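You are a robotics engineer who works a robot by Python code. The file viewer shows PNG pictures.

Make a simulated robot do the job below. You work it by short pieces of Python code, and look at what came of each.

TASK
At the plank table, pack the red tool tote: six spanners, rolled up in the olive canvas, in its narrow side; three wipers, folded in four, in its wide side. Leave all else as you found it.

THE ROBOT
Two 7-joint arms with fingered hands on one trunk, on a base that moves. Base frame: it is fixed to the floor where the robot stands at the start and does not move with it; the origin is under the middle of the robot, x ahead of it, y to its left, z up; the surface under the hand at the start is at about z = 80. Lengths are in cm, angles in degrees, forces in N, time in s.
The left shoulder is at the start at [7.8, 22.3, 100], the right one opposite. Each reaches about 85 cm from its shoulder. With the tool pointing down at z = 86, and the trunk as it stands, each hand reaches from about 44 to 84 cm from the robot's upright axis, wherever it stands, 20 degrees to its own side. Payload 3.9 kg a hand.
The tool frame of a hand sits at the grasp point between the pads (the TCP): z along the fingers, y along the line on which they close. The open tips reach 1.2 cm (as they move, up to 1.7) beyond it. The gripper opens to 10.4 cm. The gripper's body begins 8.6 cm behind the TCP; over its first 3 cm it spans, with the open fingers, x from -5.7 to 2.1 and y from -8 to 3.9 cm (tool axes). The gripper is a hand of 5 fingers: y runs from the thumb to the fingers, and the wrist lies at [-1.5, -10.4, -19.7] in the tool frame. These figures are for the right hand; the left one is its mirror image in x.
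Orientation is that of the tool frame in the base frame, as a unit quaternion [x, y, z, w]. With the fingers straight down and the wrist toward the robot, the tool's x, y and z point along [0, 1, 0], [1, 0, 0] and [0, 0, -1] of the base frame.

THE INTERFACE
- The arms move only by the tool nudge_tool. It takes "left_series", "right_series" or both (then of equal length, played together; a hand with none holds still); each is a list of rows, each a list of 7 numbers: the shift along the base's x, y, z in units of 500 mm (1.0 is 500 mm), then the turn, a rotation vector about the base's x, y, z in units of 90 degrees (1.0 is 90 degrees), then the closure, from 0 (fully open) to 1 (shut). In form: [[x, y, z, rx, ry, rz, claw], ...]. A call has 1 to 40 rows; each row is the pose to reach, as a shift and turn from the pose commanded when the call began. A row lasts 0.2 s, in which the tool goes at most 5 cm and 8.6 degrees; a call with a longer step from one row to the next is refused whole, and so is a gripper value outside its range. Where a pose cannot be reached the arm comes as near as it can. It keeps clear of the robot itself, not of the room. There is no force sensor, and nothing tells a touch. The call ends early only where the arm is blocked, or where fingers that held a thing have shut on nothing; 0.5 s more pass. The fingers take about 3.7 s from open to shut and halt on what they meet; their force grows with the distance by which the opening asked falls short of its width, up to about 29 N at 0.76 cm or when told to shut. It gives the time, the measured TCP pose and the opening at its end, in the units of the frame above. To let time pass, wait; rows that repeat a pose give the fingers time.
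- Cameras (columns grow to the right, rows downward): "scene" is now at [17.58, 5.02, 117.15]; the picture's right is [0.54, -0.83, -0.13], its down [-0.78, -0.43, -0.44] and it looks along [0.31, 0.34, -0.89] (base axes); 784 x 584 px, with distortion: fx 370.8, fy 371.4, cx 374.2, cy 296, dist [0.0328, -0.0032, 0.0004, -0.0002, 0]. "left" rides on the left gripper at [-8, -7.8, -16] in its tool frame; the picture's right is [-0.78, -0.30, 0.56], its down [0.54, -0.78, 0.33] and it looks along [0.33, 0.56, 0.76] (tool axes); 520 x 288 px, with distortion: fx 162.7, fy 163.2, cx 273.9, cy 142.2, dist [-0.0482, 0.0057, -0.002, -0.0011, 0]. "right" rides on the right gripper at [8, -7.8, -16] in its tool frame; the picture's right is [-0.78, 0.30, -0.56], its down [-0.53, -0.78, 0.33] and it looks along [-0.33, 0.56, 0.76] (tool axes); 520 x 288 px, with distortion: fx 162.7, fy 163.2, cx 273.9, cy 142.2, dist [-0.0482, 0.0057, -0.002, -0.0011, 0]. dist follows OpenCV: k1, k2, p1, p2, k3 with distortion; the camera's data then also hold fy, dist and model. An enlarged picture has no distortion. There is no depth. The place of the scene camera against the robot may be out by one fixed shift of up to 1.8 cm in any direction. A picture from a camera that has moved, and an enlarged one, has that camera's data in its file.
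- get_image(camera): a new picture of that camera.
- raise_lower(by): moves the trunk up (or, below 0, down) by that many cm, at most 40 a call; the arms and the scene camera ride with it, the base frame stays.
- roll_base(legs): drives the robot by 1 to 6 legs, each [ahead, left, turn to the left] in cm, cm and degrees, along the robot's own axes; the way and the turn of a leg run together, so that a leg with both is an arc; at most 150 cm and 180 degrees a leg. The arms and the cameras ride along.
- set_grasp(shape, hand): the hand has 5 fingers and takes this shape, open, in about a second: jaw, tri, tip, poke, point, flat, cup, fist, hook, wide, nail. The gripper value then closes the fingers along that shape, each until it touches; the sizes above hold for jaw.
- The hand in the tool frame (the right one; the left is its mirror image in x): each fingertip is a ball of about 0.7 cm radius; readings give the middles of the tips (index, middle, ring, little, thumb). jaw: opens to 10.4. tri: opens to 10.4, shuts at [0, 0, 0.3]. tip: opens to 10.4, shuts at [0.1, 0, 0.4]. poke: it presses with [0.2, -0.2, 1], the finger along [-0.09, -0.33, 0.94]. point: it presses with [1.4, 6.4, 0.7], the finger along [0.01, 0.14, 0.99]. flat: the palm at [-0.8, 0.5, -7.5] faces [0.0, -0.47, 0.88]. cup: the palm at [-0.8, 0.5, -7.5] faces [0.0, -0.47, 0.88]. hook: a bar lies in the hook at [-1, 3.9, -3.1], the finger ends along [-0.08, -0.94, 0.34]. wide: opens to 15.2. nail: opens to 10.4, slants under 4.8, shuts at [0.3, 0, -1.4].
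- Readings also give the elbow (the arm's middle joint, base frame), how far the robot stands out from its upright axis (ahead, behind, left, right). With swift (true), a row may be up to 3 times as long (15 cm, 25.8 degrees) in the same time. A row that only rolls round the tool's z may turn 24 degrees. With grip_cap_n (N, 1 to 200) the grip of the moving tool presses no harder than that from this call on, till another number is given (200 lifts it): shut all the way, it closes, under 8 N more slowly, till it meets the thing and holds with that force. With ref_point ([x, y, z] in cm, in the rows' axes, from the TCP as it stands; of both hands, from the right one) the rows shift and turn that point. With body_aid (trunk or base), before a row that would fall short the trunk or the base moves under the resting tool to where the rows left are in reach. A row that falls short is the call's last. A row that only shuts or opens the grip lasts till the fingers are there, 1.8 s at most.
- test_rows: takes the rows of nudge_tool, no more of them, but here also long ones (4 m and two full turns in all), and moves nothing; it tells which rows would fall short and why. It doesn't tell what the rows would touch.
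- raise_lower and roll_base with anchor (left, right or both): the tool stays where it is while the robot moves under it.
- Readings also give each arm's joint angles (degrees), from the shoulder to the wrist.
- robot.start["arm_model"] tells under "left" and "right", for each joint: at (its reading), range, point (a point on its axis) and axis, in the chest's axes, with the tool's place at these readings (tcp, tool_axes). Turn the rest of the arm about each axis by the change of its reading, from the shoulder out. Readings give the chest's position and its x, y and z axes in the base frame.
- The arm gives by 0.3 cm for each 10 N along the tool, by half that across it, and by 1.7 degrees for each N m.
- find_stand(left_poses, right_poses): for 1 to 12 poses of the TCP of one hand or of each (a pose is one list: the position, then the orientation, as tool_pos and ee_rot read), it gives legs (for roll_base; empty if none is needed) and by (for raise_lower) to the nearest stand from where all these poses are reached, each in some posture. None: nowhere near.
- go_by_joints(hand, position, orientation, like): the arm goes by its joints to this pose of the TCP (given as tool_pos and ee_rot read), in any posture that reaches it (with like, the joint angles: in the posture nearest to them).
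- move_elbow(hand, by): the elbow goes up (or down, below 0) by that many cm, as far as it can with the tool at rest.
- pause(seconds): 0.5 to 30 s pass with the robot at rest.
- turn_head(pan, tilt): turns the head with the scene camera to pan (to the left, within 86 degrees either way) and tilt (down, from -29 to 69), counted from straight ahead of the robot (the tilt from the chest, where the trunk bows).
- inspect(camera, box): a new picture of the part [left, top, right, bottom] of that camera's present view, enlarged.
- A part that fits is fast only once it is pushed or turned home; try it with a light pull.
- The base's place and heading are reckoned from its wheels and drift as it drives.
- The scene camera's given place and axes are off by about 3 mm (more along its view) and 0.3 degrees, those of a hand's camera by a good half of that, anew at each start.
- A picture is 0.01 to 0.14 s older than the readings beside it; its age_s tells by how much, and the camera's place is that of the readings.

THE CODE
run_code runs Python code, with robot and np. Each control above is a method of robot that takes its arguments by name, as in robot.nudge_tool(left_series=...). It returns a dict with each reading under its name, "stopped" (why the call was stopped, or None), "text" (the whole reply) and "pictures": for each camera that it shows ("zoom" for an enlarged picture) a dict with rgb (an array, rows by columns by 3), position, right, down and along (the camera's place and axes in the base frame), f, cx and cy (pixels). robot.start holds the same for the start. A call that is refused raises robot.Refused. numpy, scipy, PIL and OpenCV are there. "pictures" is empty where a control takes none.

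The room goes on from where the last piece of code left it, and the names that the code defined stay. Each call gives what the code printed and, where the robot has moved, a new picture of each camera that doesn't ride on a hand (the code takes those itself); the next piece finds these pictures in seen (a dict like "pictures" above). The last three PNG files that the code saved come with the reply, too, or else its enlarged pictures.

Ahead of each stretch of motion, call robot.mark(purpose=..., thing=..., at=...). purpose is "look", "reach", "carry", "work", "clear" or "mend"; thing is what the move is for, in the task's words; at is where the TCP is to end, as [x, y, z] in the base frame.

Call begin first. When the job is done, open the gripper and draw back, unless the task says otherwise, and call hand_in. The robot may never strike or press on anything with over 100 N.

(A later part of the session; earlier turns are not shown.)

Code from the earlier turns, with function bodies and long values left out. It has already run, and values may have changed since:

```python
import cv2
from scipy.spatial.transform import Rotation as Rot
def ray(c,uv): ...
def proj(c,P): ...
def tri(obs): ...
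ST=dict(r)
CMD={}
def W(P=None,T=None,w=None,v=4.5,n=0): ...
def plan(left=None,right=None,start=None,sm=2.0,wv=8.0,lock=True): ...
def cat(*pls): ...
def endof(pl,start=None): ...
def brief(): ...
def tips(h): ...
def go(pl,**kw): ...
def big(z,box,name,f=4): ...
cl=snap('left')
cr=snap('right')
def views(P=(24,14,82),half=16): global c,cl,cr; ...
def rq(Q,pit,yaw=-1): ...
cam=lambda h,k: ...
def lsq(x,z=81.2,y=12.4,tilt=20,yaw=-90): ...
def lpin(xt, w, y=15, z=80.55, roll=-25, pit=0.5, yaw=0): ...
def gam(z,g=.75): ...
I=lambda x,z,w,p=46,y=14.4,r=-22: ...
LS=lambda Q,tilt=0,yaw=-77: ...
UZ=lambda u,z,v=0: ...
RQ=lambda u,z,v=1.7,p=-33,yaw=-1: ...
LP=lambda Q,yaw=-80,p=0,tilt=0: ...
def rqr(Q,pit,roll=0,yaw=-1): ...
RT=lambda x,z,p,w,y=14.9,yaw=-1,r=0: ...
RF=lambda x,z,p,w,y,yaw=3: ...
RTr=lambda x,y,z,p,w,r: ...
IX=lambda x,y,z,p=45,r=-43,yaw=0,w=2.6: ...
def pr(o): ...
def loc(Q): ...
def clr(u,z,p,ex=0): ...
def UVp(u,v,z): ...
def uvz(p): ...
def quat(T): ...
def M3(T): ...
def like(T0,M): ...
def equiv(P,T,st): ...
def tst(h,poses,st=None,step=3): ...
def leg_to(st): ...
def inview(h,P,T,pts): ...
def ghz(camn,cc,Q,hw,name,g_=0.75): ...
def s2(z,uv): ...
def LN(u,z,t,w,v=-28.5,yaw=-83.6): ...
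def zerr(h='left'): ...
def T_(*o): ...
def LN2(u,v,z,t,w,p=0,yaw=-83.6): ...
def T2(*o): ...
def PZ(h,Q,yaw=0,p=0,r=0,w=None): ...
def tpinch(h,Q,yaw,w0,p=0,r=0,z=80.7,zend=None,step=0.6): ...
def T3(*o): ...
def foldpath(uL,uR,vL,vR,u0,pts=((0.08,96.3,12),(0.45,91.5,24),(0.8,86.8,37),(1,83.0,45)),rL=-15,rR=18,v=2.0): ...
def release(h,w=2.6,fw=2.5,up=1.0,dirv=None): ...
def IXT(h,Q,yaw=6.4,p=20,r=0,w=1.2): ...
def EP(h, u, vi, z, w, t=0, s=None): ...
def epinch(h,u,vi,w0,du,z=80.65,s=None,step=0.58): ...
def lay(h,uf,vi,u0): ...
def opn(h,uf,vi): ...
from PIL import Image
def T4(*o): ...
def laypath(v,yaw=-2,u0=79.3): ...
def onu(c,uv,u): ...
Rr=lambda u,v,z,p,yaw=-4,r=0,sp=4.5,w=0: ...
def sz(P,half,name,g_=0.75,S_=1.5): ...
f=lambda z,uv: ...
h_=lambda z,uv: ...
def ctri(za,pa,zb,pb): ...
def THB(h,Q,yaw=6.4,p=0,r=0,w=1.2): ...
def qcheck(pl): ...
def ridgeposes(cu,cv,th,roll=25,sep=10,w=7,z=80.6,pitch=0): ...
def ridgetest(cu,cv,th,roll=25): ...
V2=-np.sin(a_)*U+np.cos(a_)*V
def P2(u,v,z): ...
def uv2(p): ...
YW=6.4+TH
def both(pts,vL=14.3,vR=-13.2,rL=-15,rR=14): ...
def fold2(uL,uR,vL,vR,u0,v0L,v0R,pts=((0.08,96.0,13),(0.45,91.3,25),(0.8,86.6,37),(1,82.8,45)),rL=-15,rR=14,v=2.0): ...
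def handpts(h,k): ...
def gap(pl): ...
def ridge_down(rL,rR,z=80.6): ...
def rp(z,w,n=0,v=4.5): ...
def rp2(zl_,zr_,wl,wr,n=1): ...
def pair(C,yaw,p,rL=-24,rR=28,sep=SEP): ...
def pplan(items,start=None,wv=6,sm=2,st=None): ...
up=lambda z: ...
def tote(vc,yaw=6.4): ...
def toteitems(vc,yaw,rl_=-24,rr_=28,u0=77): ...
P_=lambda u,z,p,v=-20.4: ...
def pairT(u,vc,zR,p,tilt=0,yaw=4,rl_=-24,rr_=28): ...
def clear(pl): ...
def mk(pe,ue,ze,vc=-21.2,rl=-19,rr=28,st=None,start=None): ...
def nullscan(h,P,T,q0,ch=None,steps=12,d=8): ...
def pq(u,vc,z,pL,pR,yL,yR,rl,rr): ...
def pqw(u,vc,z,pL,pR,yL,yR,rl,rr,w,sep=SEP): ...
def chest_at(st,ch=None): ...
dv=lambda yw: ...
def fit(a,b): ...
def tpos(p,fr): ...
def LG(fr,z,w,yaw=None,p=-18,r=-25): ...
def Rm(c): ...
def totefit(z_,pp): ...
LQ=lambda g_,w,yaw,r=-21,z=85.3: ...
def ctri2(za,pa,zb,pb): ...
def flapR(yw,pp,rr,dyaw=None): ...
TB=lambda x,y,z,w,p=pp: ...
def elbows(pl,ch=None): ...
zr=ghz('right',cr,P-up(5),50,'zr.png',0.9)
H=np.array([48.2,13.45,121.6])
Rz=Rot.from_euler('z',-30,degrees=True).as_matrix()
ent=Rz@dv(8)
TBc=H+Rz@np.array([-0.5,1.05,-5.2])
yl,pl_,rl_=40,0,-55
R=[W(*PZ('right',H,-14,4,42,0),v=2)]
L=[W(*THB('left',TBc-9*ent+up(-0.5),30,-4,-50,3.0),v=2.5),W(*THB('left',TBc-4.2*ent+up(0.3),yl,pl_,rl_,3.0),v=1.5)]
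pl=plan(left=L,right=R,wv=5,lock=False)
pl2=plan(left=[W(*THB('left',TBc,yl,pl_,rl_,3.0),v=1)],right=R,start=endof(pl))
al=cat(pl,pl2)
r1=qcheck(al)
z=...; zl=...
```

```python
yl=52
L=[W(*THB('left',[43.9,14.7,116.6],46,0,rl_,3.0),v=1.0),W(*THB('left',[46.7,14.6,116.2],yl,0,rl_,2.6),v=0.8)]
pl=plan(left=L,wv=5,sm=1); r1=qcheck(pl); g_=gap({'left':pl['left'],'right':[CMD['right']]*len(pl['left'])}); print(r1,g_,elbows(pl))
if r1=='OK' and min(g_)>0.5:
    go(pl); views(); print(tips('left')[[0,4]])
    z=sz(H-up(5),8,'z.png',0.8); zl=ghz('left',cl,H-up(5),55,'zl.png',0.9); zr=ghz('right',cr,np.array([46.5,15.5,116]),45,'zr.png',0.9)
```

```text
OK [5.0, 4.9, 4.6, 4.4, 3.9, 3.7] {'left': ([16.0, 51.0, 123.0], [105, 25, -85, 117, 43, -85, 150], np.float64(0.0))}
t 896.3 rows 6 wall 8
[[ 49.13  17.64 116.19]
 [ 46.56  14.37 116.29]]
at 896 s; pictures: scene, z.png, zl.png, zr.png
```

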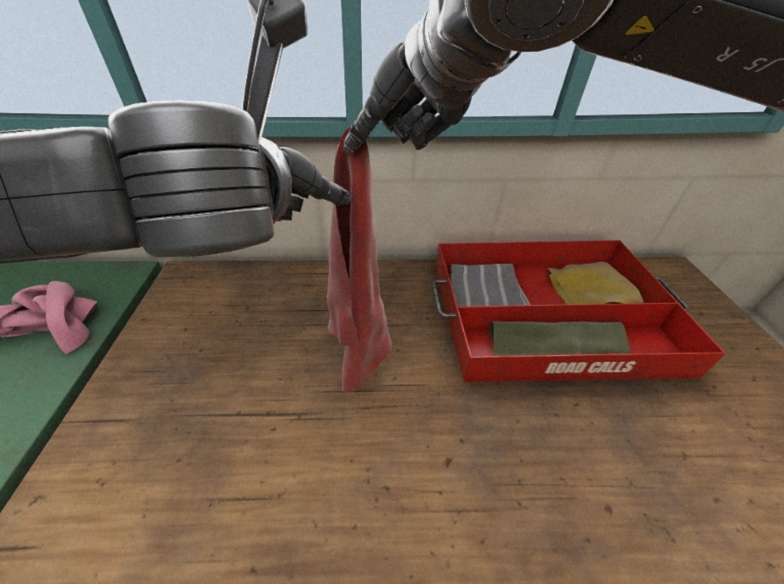

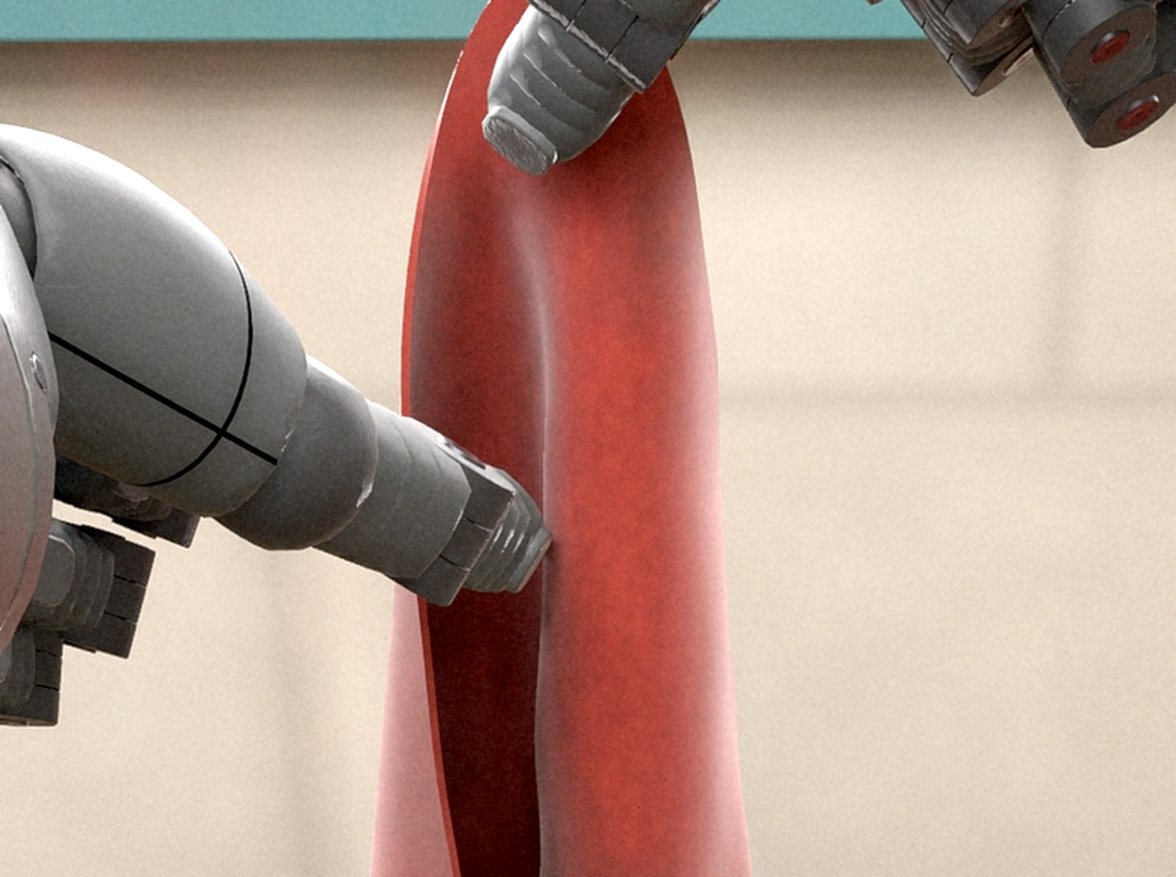

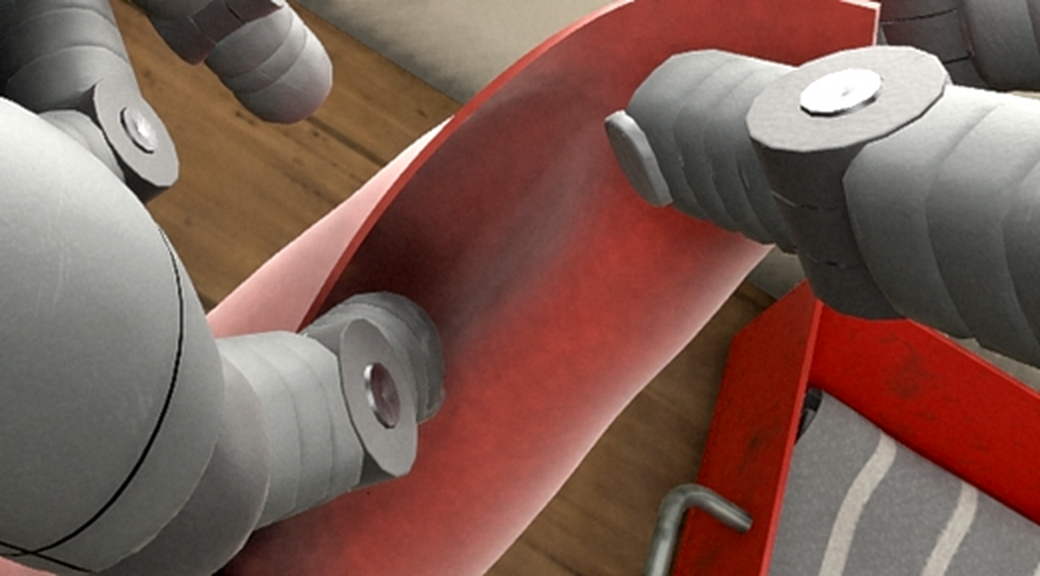

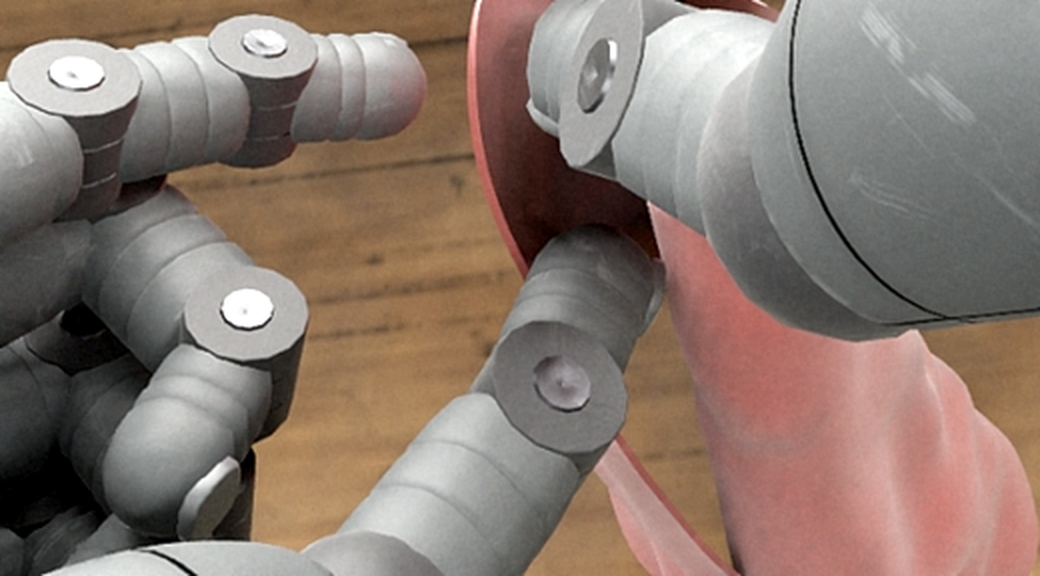

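```python
P0,T0,_=CMD['left']
L=[W(P0+np.array([0.1,-0.35,0]),T0,0,n=6),W(P0+np.array([0.1,-0.35,0]),T0,0,n=3)]
pl=plan(left=L,sm=1); r1=qcheck(pl); print(r1)
try: go(pl,grip_cap_n=1.5)
except RuntimeError: pass
views(); print(tips('left')[[0,4]],ST['left_grip_width'])
z=sz(H-up(5),8,'z.png',0.8); zl=ghz('left',cl,H-up(5),55,'zl.png',0.9); zr=ghz('right',cr,np.array([46.5,15.5,116]),45,'zr.png',0.9)
```

```text
OK
t 900.5 rows 10 wall 16
[[ 48.57  16.29 116.35]
 [ 47.46  15.17 116.32]] 0.32
at 901 s; pictures: scene, z.png, zl.png, zr.png
```

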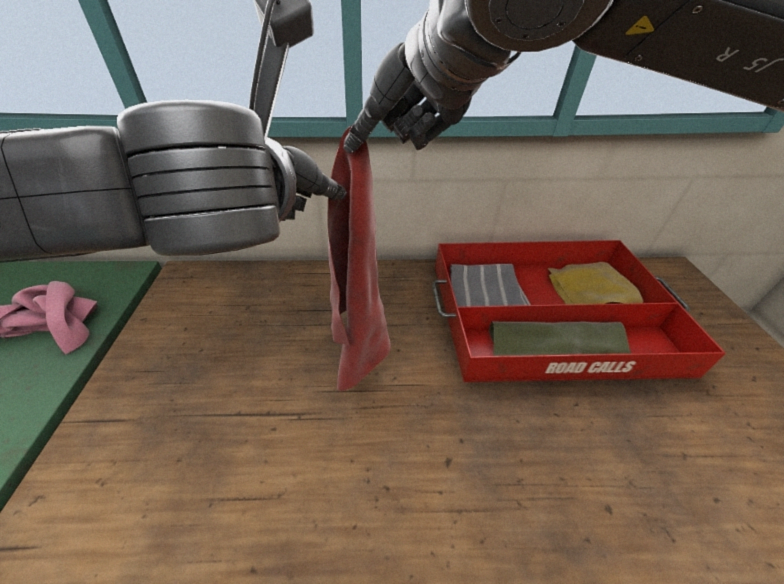

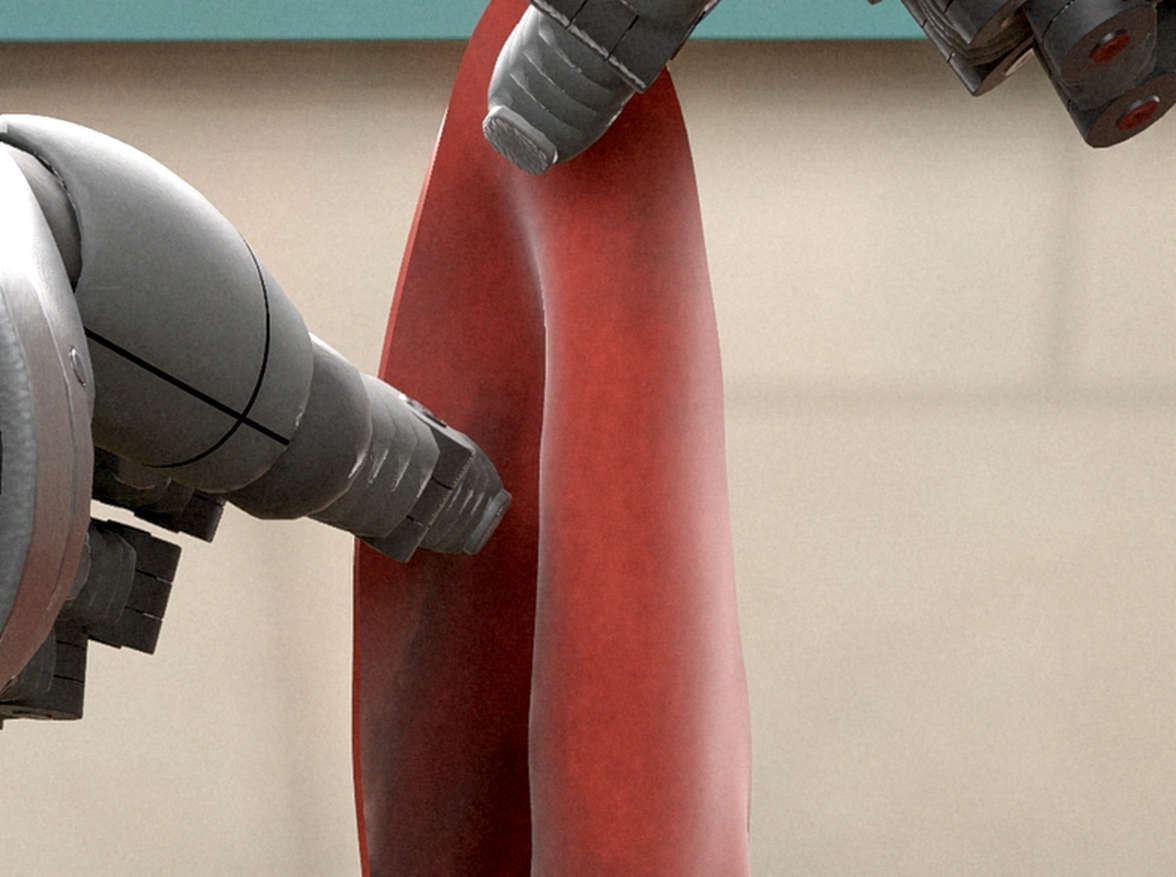

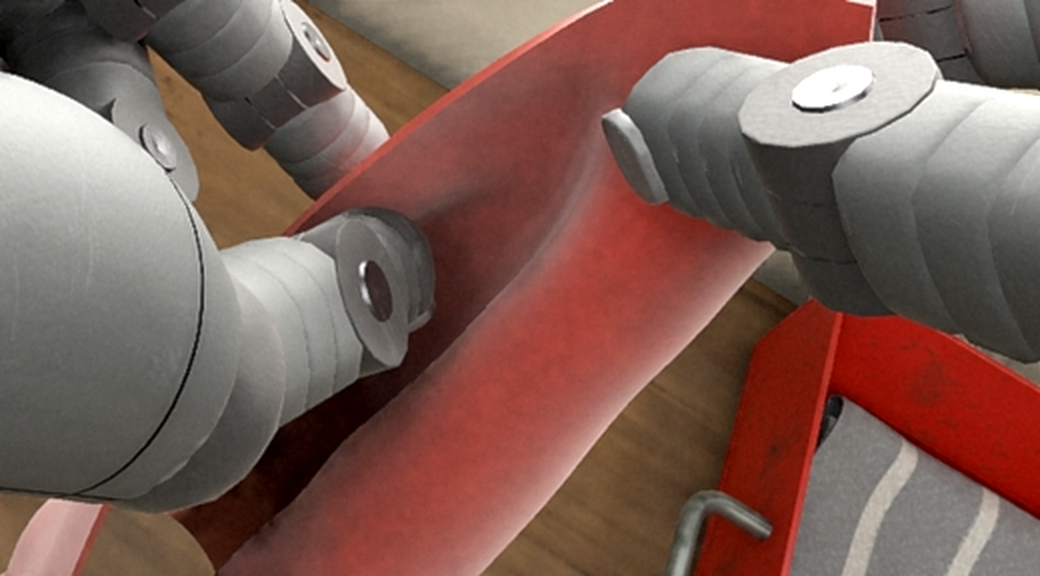

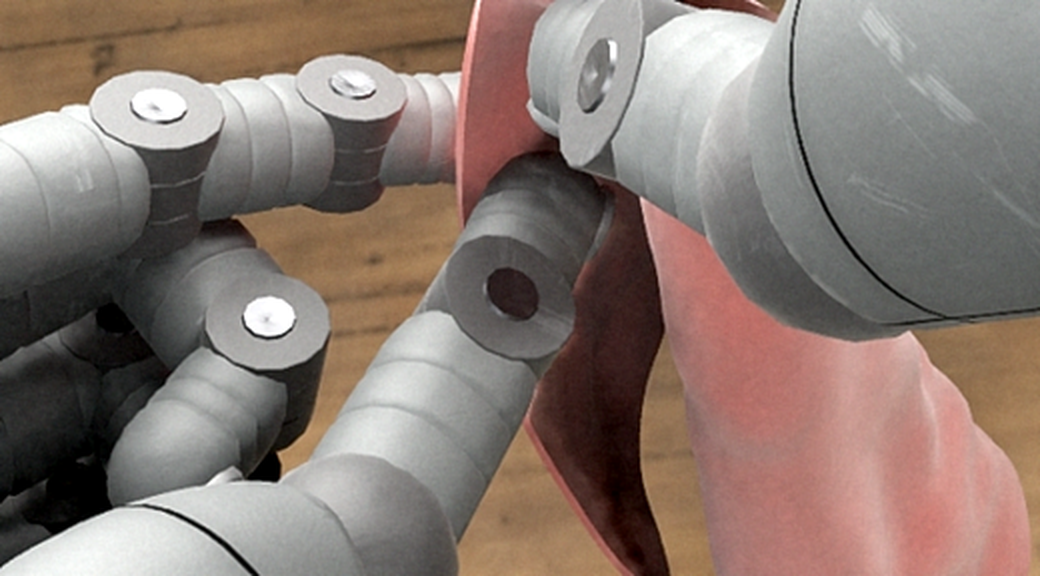

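```python
def edgepts(za,pa,zb,pb):
    pb=np.array(pb,float);tt_=np.linspace(0,len(pb)-1,200);B=np.c_[np.interp(tt_,range(len(pb)),pb[:,0]),np.interp(tt_,range(len(pb)),pb[:,1])]; out=[]
    for uv in pa:
        rs=[tri([(za,uv),(zb,tuple(p))]) for p in B]; i=int(np.argmin([r[1][0] for r in rs])); out.append(rs[i][0]); print(np.round(rs[i][0],2),round(rs[i][1][0],2))
    return np.array(out)
E=edgepts(z,np.array([(470,40),(440,135),(413,230),(392,315),(380,372)])/1.5,zl,np.array([(610,3),(540,35),(460,88),(390,137),(330,190),(285,232)])/2)
pin=tips('left')[[0,4]].mean(0); hp=tips('right')[[0,4]].mean(0)
dd=(E[-1]-E[-3])/np.linalg.norm(E[-1]-E[-3]); r_=pin-E[-1]; print('depth',np.linalg.norm(r_-dd*(r_@dd)),'dist',np.linalg.norm(pin-hp))
dd=(E[1]-E[0])/np.linalg.norm(E[1]-E[0]); r_=hp-E[0]; print('right depth',np.linalg.norm(r_-dd*(r_@dd)),hp,pin)
```

```text
[ 47.38  14.72 122.14] 0.05
[ 47.51  15.15 120.94] 0.0
[ 47.21  15.5  119.83] 0.0
[ 46.93  15.79 118.82] 0.0
[ 46.61  15.94 118.19] 0.0
depth 2.0209989967771023 dist 5.916921608141242
right depth 1.725219652274649 [ 48.21  13.27 121.71] [ 48.01  15.73 116.34]
at 901 s; pictures: none, as the robot has not moved
```

```python
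CMD['left'][2]=0
lf=np.array([-np.sin(np.radians(16)),np.cos(np.radians(16)),0]); H=hp.copy()
SL=lambda d_,a_:H+d_*(np.sin(np.radians(a_))*lf-np.cos(np.radians(a_))*up(1))
L=[W(*PZ('left',SL(9,28),38,0,-55,0),v=1.0),W(*PZ('left',SL(14,32),22,0,-55,0),v=1.1)]
R=[W(*PZ('right',H,-2,3,42,0),v=1),W(*PZ('right',H,12,2,42,0),v=1)]
pl=plan(left=L,right=R,wv=5,sm=1.5); r1=qcheck(pl); print(r1,min(gap(pl)),elbows(pl))
if r1=='OK':
    robot.mark(purpose='work',thing='red wiper',at=[float(x) for x in SL(26,40)])
    try: go(pl)
    except RuntimeError: pass
    views(); print(tips('left')[[0,4]],ST['left_grip_width'])
    z=sz(SL(9,25),14,'z.png',0.8); zl=ghz('left',cl,SL(12,32),60,'zl.png',0.9); zr=ghz('right',cr,SL(12,32),50,'zr.png',0.9)
```

```text
OK 3.8 {'left': ([11.0, 56.0, 119.0], [97, 47, -89, 117, 53, -41, 115], np.float64(0.0)), 'right': ([34.0, -30.0, 125.0], [112, 46, -79, 104, -92, 63, -96], np.float64(0.0))}
t 904.0 rows 10 wall 12
[[ 46.85  20.47 110.02]
 [ 45.29  19.99 109.97]] 0.29
at 905 s; pictures: scene, z.png, zl.png, zr.png
```

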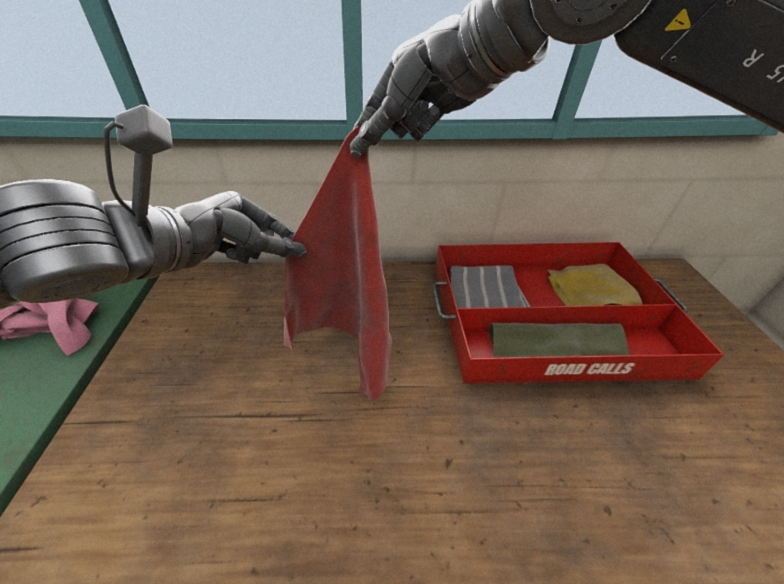

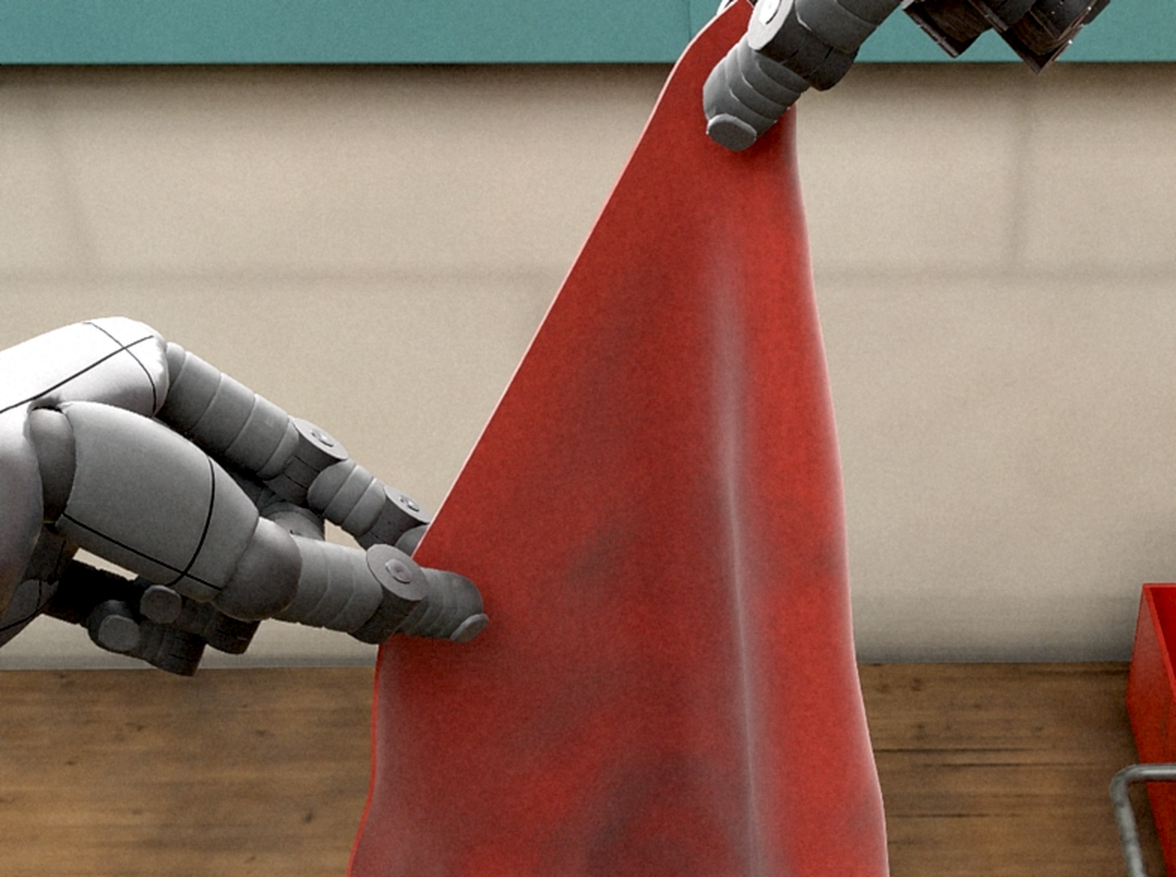

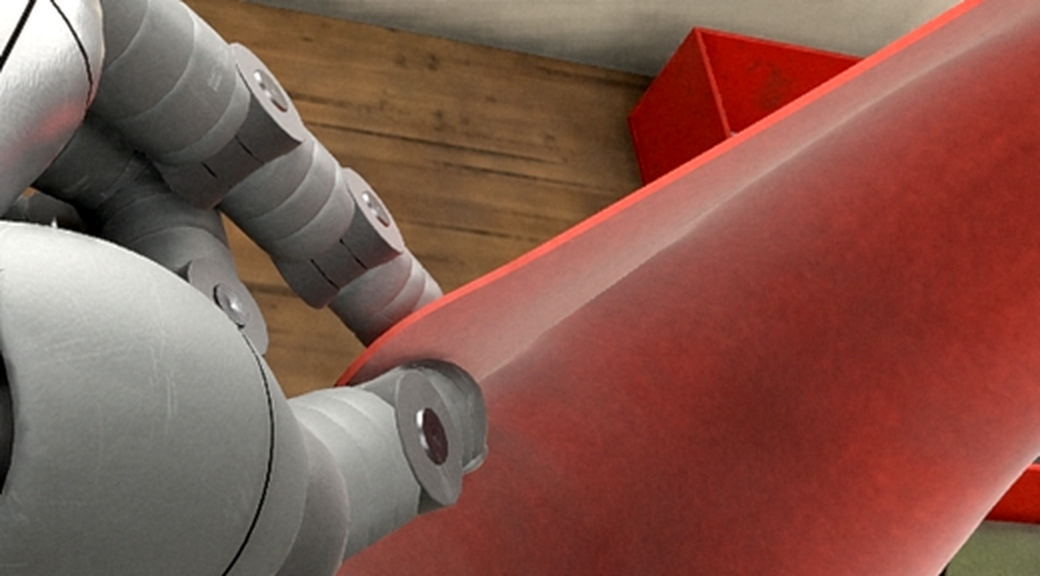

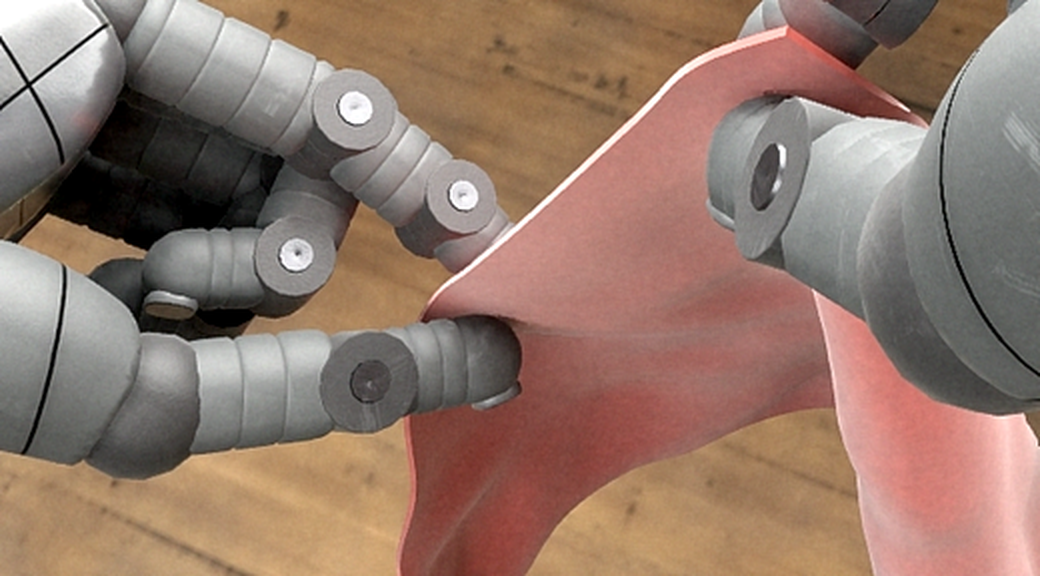

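```python
E=edgepts(z,np.array([(560,292),(500,400),(460,472),(435,517),(418,548)])/1.5,zl,np.array([(975,0),(850,62),(700,148),(550,238),(440,298),(400,323),(360,355),(337,383)])/2)
pin=tips('left')[[0,4]].mean(0); hp=tips('right')[[0,4]].mean(0)
dd=(E[-1]-E[0])/np.linalg.norm(E[-1]-E[0]); r_=pin-E[-1]; print('depth',np.linalg.norm(r_-dd*(r_@dd)),'dist',np.linalg.norm(pin-hp)); r_=hp-E[0]; print('right depth',np.linalg.norm(r_-dd*(r_@dd)))
z2=sz(np.array([43,20,100]),12,'z2.png',0.8); zr2=ghz('right',cr,np.array([43,20,98]),45,'zr.png',0.9); Image.fromarray(cv2.resize(cl['rgb'],None,fx=2,fy=2)).save('h.png')
```

```text
[ 46.65  17.15 117.49] 0.0
[ 46.27  18.7  114.94] 0.01
[ 45.9   19.77 113.2 ] 0.01
[ 45.73  20.49 112.02] 0.01
[ 45.54  20.96 111.24] 0.0
depth 1.422652354084674 dist 13.931760556461025
right depth 1.4250629391728789
at 905 s; pictures: z2.png, zr.png, h.png
```

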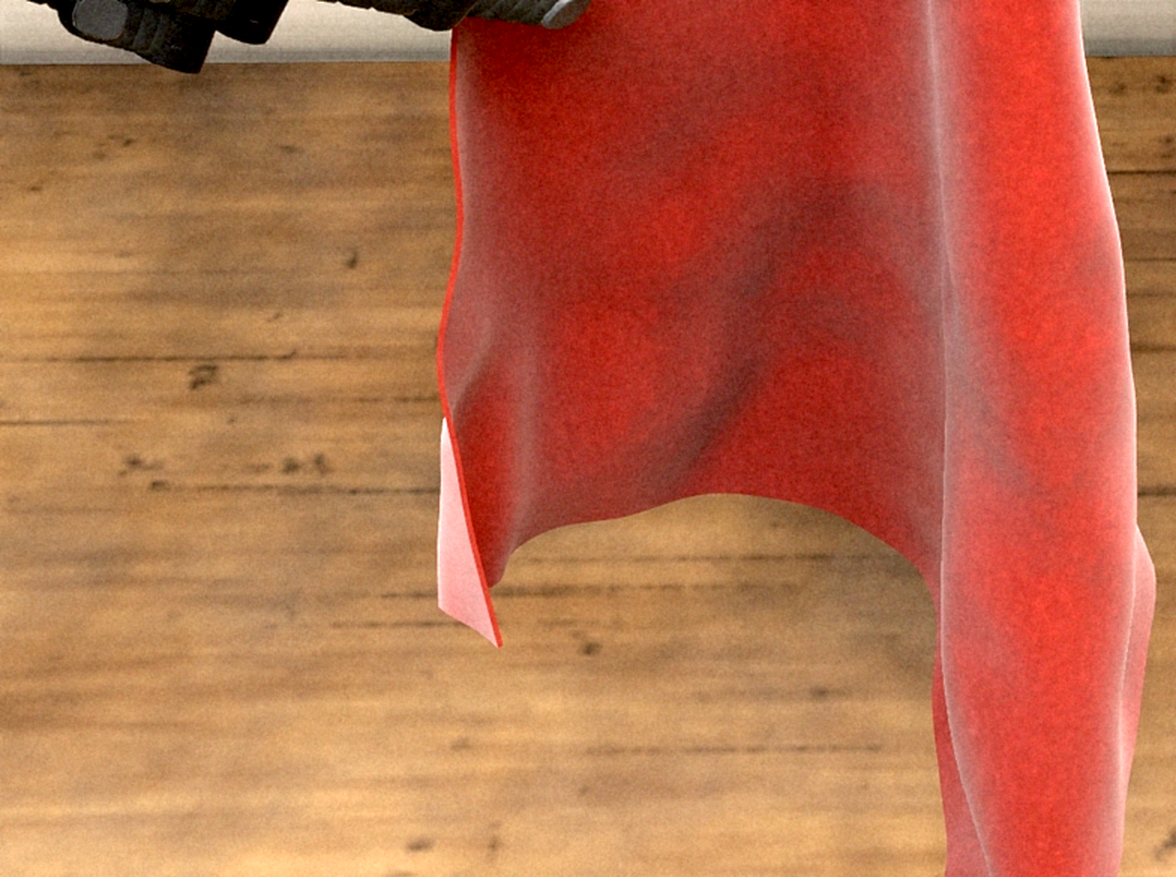

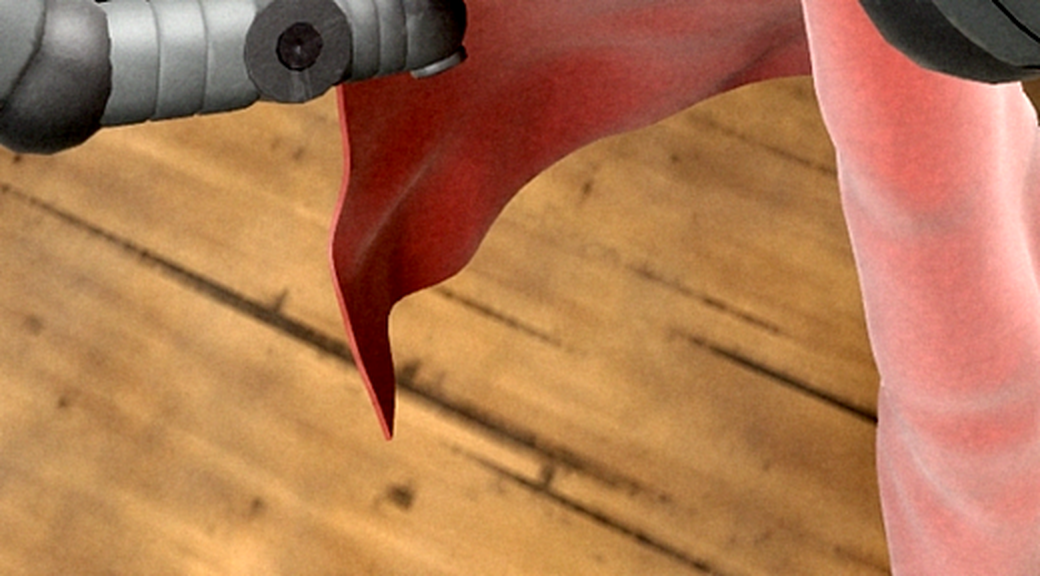

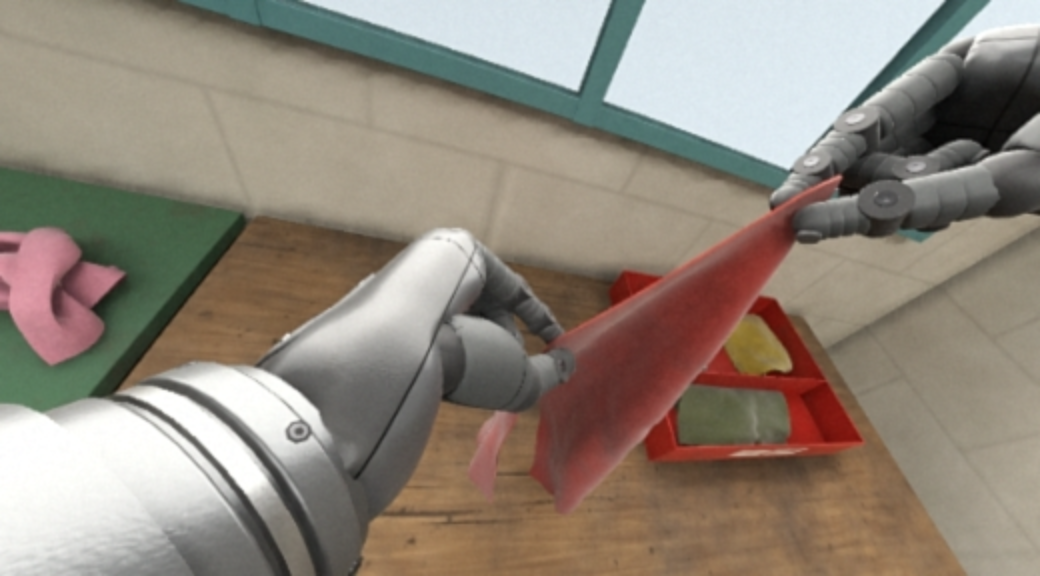

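```python
R1p=tri([f(z2,(500,646)),h_(zr2,(391,438)),(cl,(493/2,494/2))]); print(R1p)
E2=edgepts(z2,np.array([(453,60),(458,200),(452,290),(440,355),(455,450),(478,560),(500,646)])/1.5,zr2,np.array([(338,60),(340,85),(346,170),(338,215),(332,255),(345,320),(368,380),(391,438)])/2)
pts_=np.vstack([E[-1],E2[1:-1],R1p[0]]); Lr=np.linalg.norm(np.diff(pts_,axis=0),axis=1).sum(); print('rest',Lr,'hold->E',(E[-1]-hp)@dd,'total from hold',Lr+(E[-1]-hp)@dd)
```

```text
(array([39.49, 21.01, 97.94]), [0.2855051643988677, 0.22039973001723565, 0.4596126414883912])
[ 44.13  21.71 108.64] 0.1
[ 43.21  21.85 106.08] 0.01
[ 42.48  22.02 104.44] 0.0
[ 41.98  22.32 103.16] 0.0
[ 40.87  21.93 101.72] 0.0
[40.03 21.59 99.52] 0.0
[39.34 21.21 97.76] 0.0
rest 14.947318101394423 hold->E 13.336915012363024 total from hold 28.284233113757445
at 905 s; pictures: none, as the robot has not moved
```

```python
H=hp.copy()
L=[W(*PZ('left',SL(14.1,20),22,0,-62,0),v=1.2),W(*PZ('left',SL(17,13),22,0,-66,0),v=1.1),W(*PZ('left',SL(22.5,12),22,0,-66,0),v=1.1)]
pl=plan(left=L,wv=5,sm=1.5); r1=qcheck(pl); print(r1,elbows(pl))
if r1=='OK':
    try: go(pl,grip_cap_n=2.5)
    except RuntimeError: pass
    views(); brief(); print(tips('left')[[0,4]],ST['left_grip_width'])
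    z=sz(SL(21,12),11,'z.png',0.8); zl=ghz('left',cl,SL(22,12),60,'zl.png',0.9); zr=ghz('right',cr,SL(22,12),36,'zr.png',0.9)
```

```text
OK {'left': ([11.0, 54.0, 108.0], [70, 44, -83, 114, 20, -31, 132], np.float64(0.0))}
t 908.2 rows 13 wall 12
left [46.72, 17.77, 100.07] ypr [ 21.89  -0.21 -65.82] w 0.43 q [71.1, 43.5, -83.3, 114.9, 19.1, -31.4, 132.9] elb [10.9, 54.7, 107.9] err [-0.12 -0.11  0.18]
right [48.23, 12.91, 121.9] ypr [11.8   2.02 41.77] w 0.0 q [111.9, 46.7, -79.1, 105.0, -91.5, 62.5, -95.9] elb [34.0, -30.4, 125.1] err [-0.04 -0.13 -0.07]
[[ 47.58  17.75 100.08]
 [ 46.17  17.26 100.01]] 0.43
at 908 s; pictures: scene, z.png, zl.png, zr.png
```

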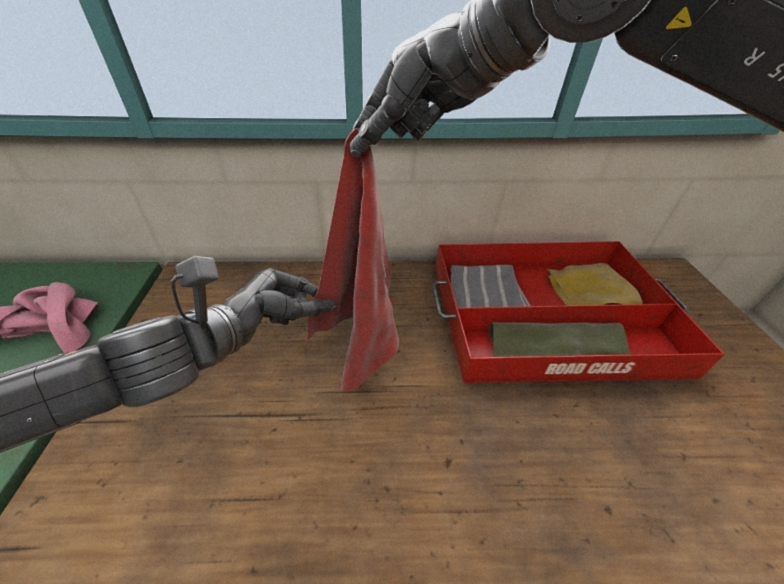

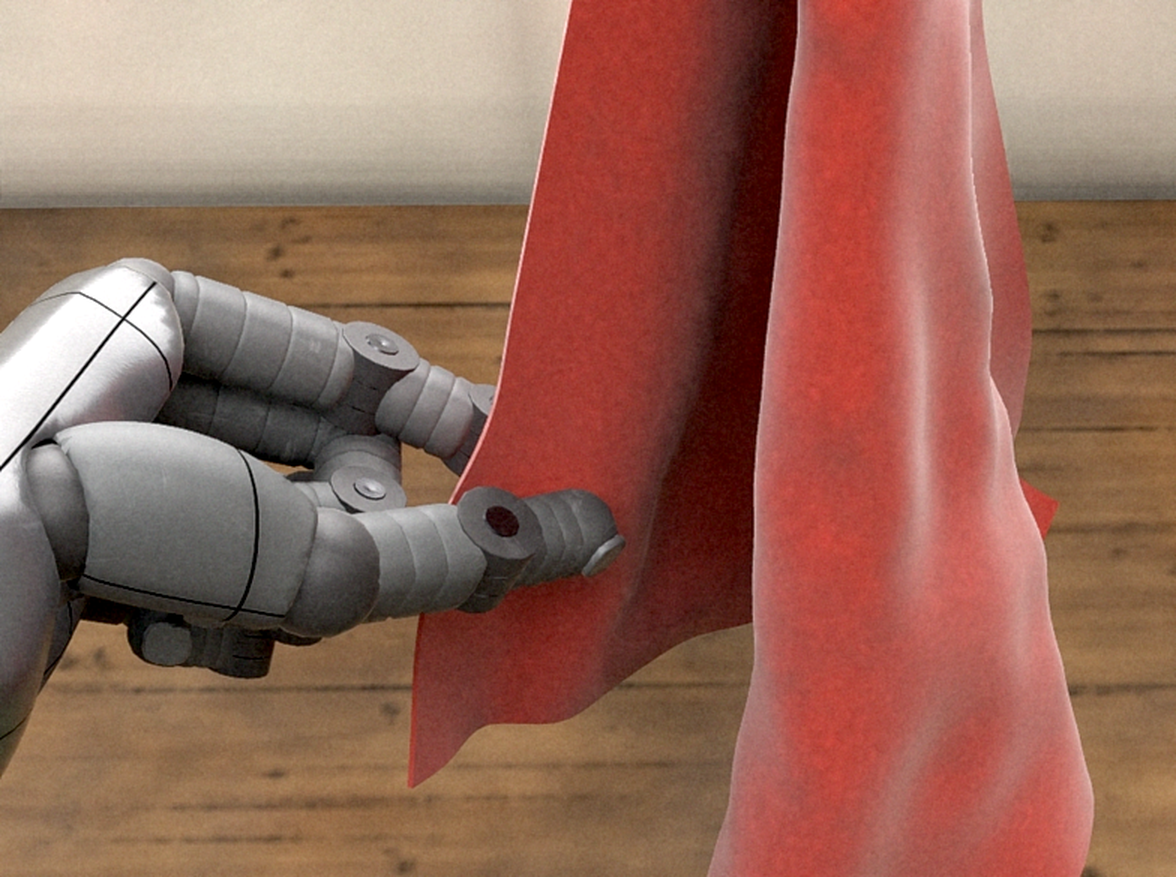

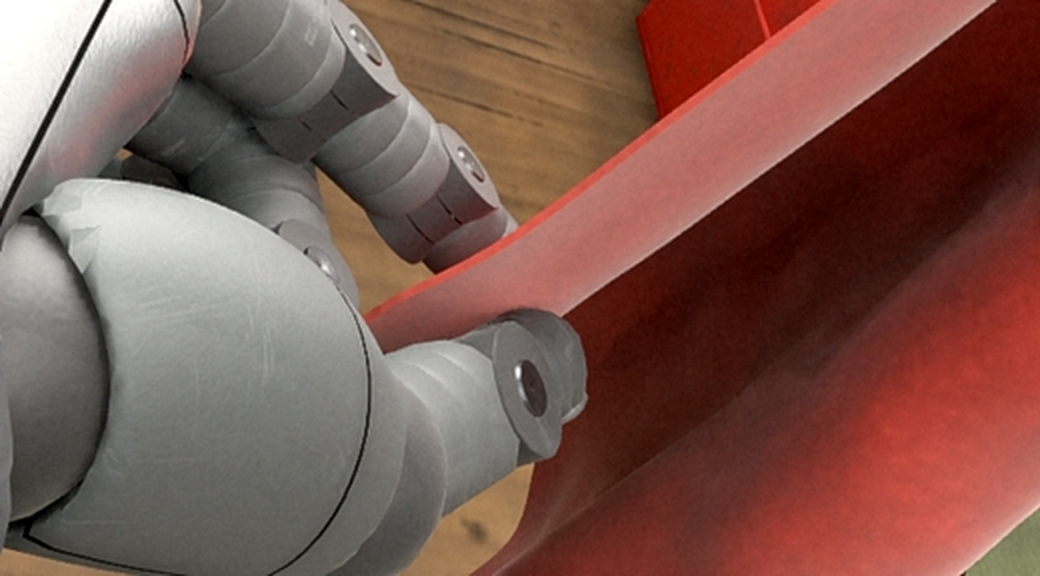

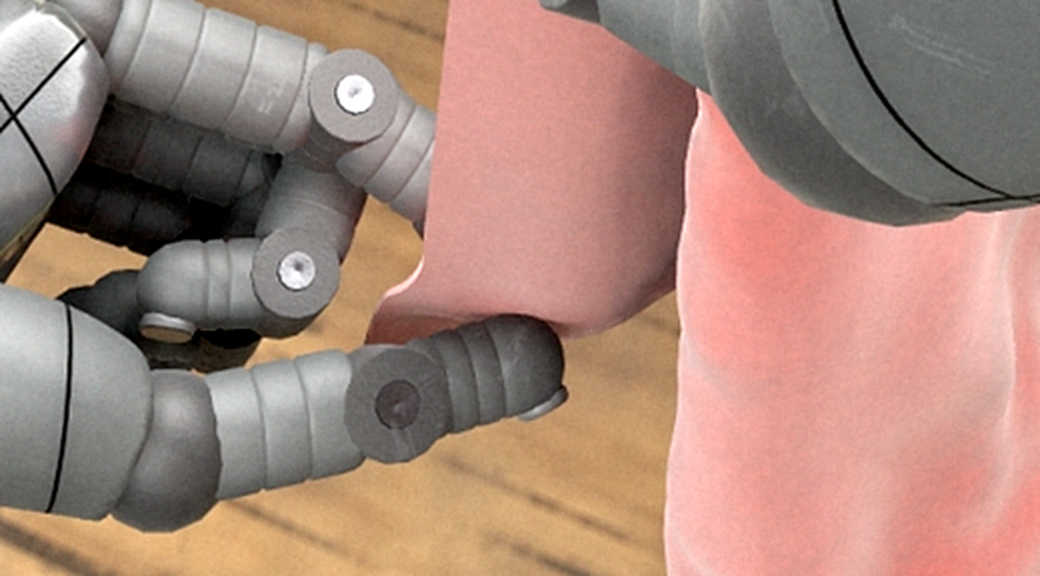

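```python
E=edgepts(z,np.array([(535,190),(512,310),(495,400),(478,450),(455,495)])/1.5,zl,np.array([(835,0),(700,95),(600,168),(520,230),(460,265),(400,295),(365,318)])/2)
pin=tips('left')[[0,4]].mean(0); hp=tips('right')[[0,4]].mean(0); dd=(pin-hp)/np.linalg.norm(pin-hp)
print('dist',np.linalg.norm(pin-hp),'depths',[round(float(np.linalg.norm((e_-hp)-dd*((e_-hp)@dd))),2) for e_ in E])
for xx in(43.5,44.5,45.5): 
    dr=ray(z,np.array([(410,786)])/1.5)[0]; o=np.array(z['position']); p=o+dr*((xx-o[0])/dr[0]); print(np.round(p,1),'along',round((p-hp)@dd,2),'from pinch',round(np.linalg.norm(p-pin),2), proj(cl,p),proj(cr,p))
zr=ghz('right',cr,hp,40,'zr.png',0.9); z3=sz(hp,5,'z.png',0.9)
```

```text
[ 46.43  17.65 107.26] 0.25
[ 46.07  18.19 105.18] 0.0
[ 45.92  18.66 103.16] 0.0
[ 45.76  19.05 102.05] 0.0
[ 45.63  19.56 101.  ] 0.0
dist 22.124087229154586 depths [1.81, 2.03, 2.09, 2.27, 2.55]
[43.5 20.6 95.1] along 27.75 from pinch 6.71 [235.3 208.4] [249.33 219.33]
[44.5 21.  93.9] along 28.94 from pinch 7.42 [230.83 203.46] [251.25 215.94]
[45.5 21.4 92.7] along 30.12 from pinch 8.38 [226.92 199.12] [253.03 212.77]
at 908 s; pictures: zr.png, z.png
```

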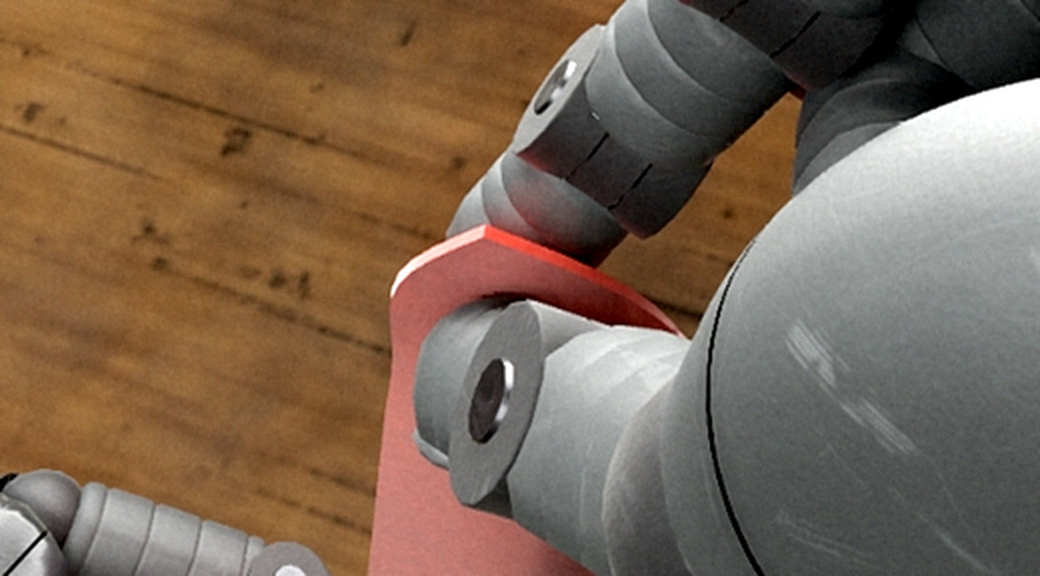

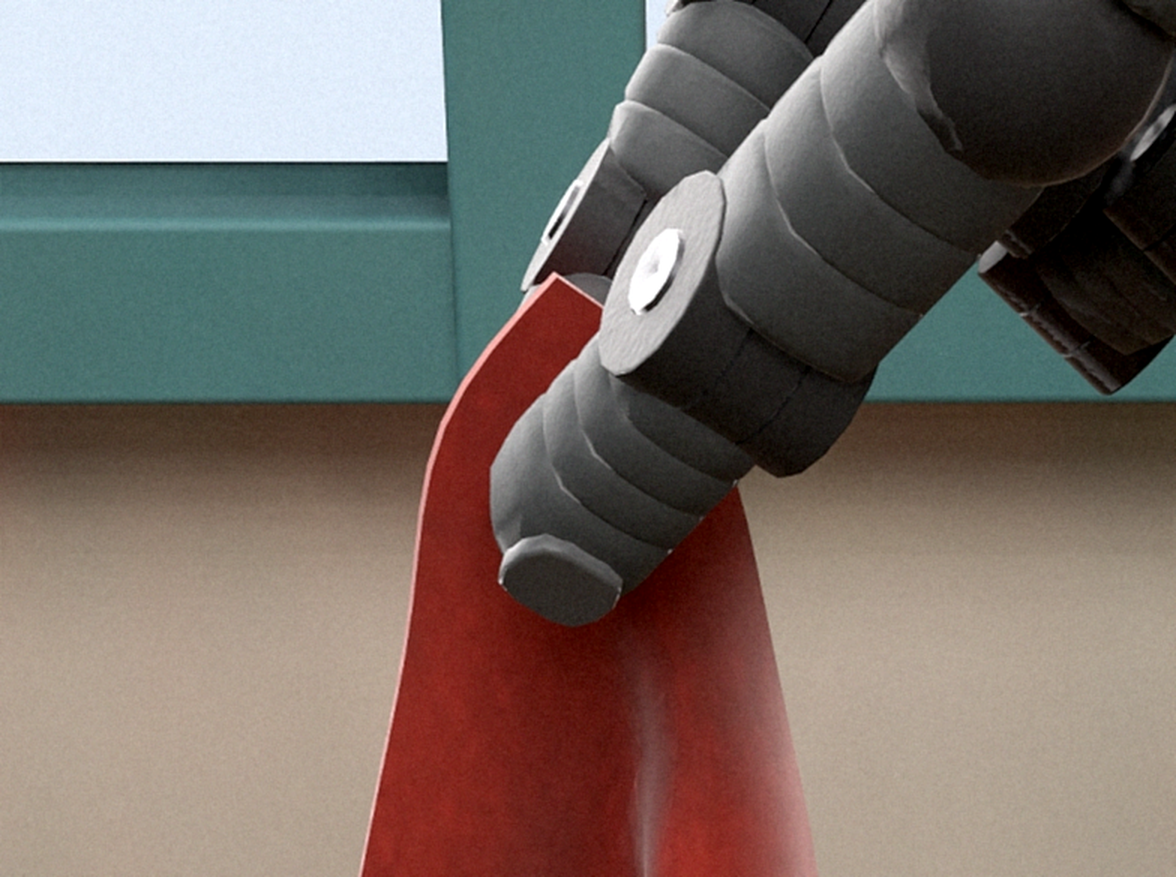

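```python
CMD['left'][2]=0
P0,T0,_=CMD['left']; pl=plan(left=[W(P0+np.array([0,0,0.15]),T0,0,n=1)],sm=0.1)
L=[];R=[]
for a_,d_,zr_,rl_2,rr_2 in((25,22.6,120,-58,45),(45,24.3,117,-45,52),(65,25.9,114,-32,56),(90,26.0,111,-20,58)):
    fr=(a_-12)/78; Hr=hp+(P2(5,-12.5,0)-hp*np.array([1,1,0]))*fr; Hr[2]=zr_
    Hl=Hr+d_*(np.sin(np.radians(a_))*V2-np.cos(np.radians(a_))*up(1))
    L.append(W(*PZ('left',Hl,YW+4*(1-fr),0,rl_2,0),v=1.8)); R.append(W(*PZ('right',Hr,YW-4*(1-fr),0,rr_2,0),v=1.8))
pl2=plan(left=L,right=R,wv=5,start=endof(pl)); r1=qcheck(pl2); print(r1,elbows(pl2),[round(float(np.linalg.norm(a[0]-b[0])),1) for a,b in zip(pl2['left'],pl2['right'])])
if r1=='OK':
    robot.mark(purpose='work',thing='red wiper',at=[float(x) for x in pl2['left'][-1][0]])
    go(pl,grip_cap_n=1.5)
    try: go(pl2)
    except RuntimeError: pass
    views(); brief(); pin=tips('left')[[0,4]].mean(0); hp=tips('right')[[0,4]].mean(0); print(np.linalg.norm(pin-hp))
    z=sz((pin+hp)/2-up(12),24,'z.png',0.8); zl=ghz('left',cl,pin,50,'zl.png',0.9); zr=ghz('right',cr,hp,50,'zr.png',0.9)
```

```text
OK {'left': ([11.0, 55.0, 108.0], [127, 52, -113, 106, 91, -54, 64], np.float64(0.0)), 'right': ([32.0, -36.0, 116.0], [90, 58, -81, 109, -92, 33, -107], np.float64(0.0))} [22.5, 22.5, 22.7, 22.9, 23.2, 23.6, 24.2, 24.6, 24.9, 25.4, 25.8, 26.0, 25.8, 25.8, 26.0, 26.3, 26.4]
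t 909.3 rows 2 wall 3
t 913.3 rows 17 wall 16
left [43.15, 36.19, 111.48] ypr [ 16.53  -0.07 -19.93] w 0.23 q [126.0, 52.4, -110.1, 106.7, 89.3, -55.1, 64.9] elb [4.8, 56.8, 128.2] err [-0.13 -0.14  0.15]
right [50.62, 10.92, 111.26] ypr [16.18 -0.14 57.98] w 0.0 q [90.7, 58.5, -81.1, 109.6, -92.7, 32.3, -106.1] elb [31.8, -35.7, 116.6] err [-0.12 -0.07  0.07]
25.813196853475016
at 915 s; pictures: scene, z.png, zl.png, zr.png
```

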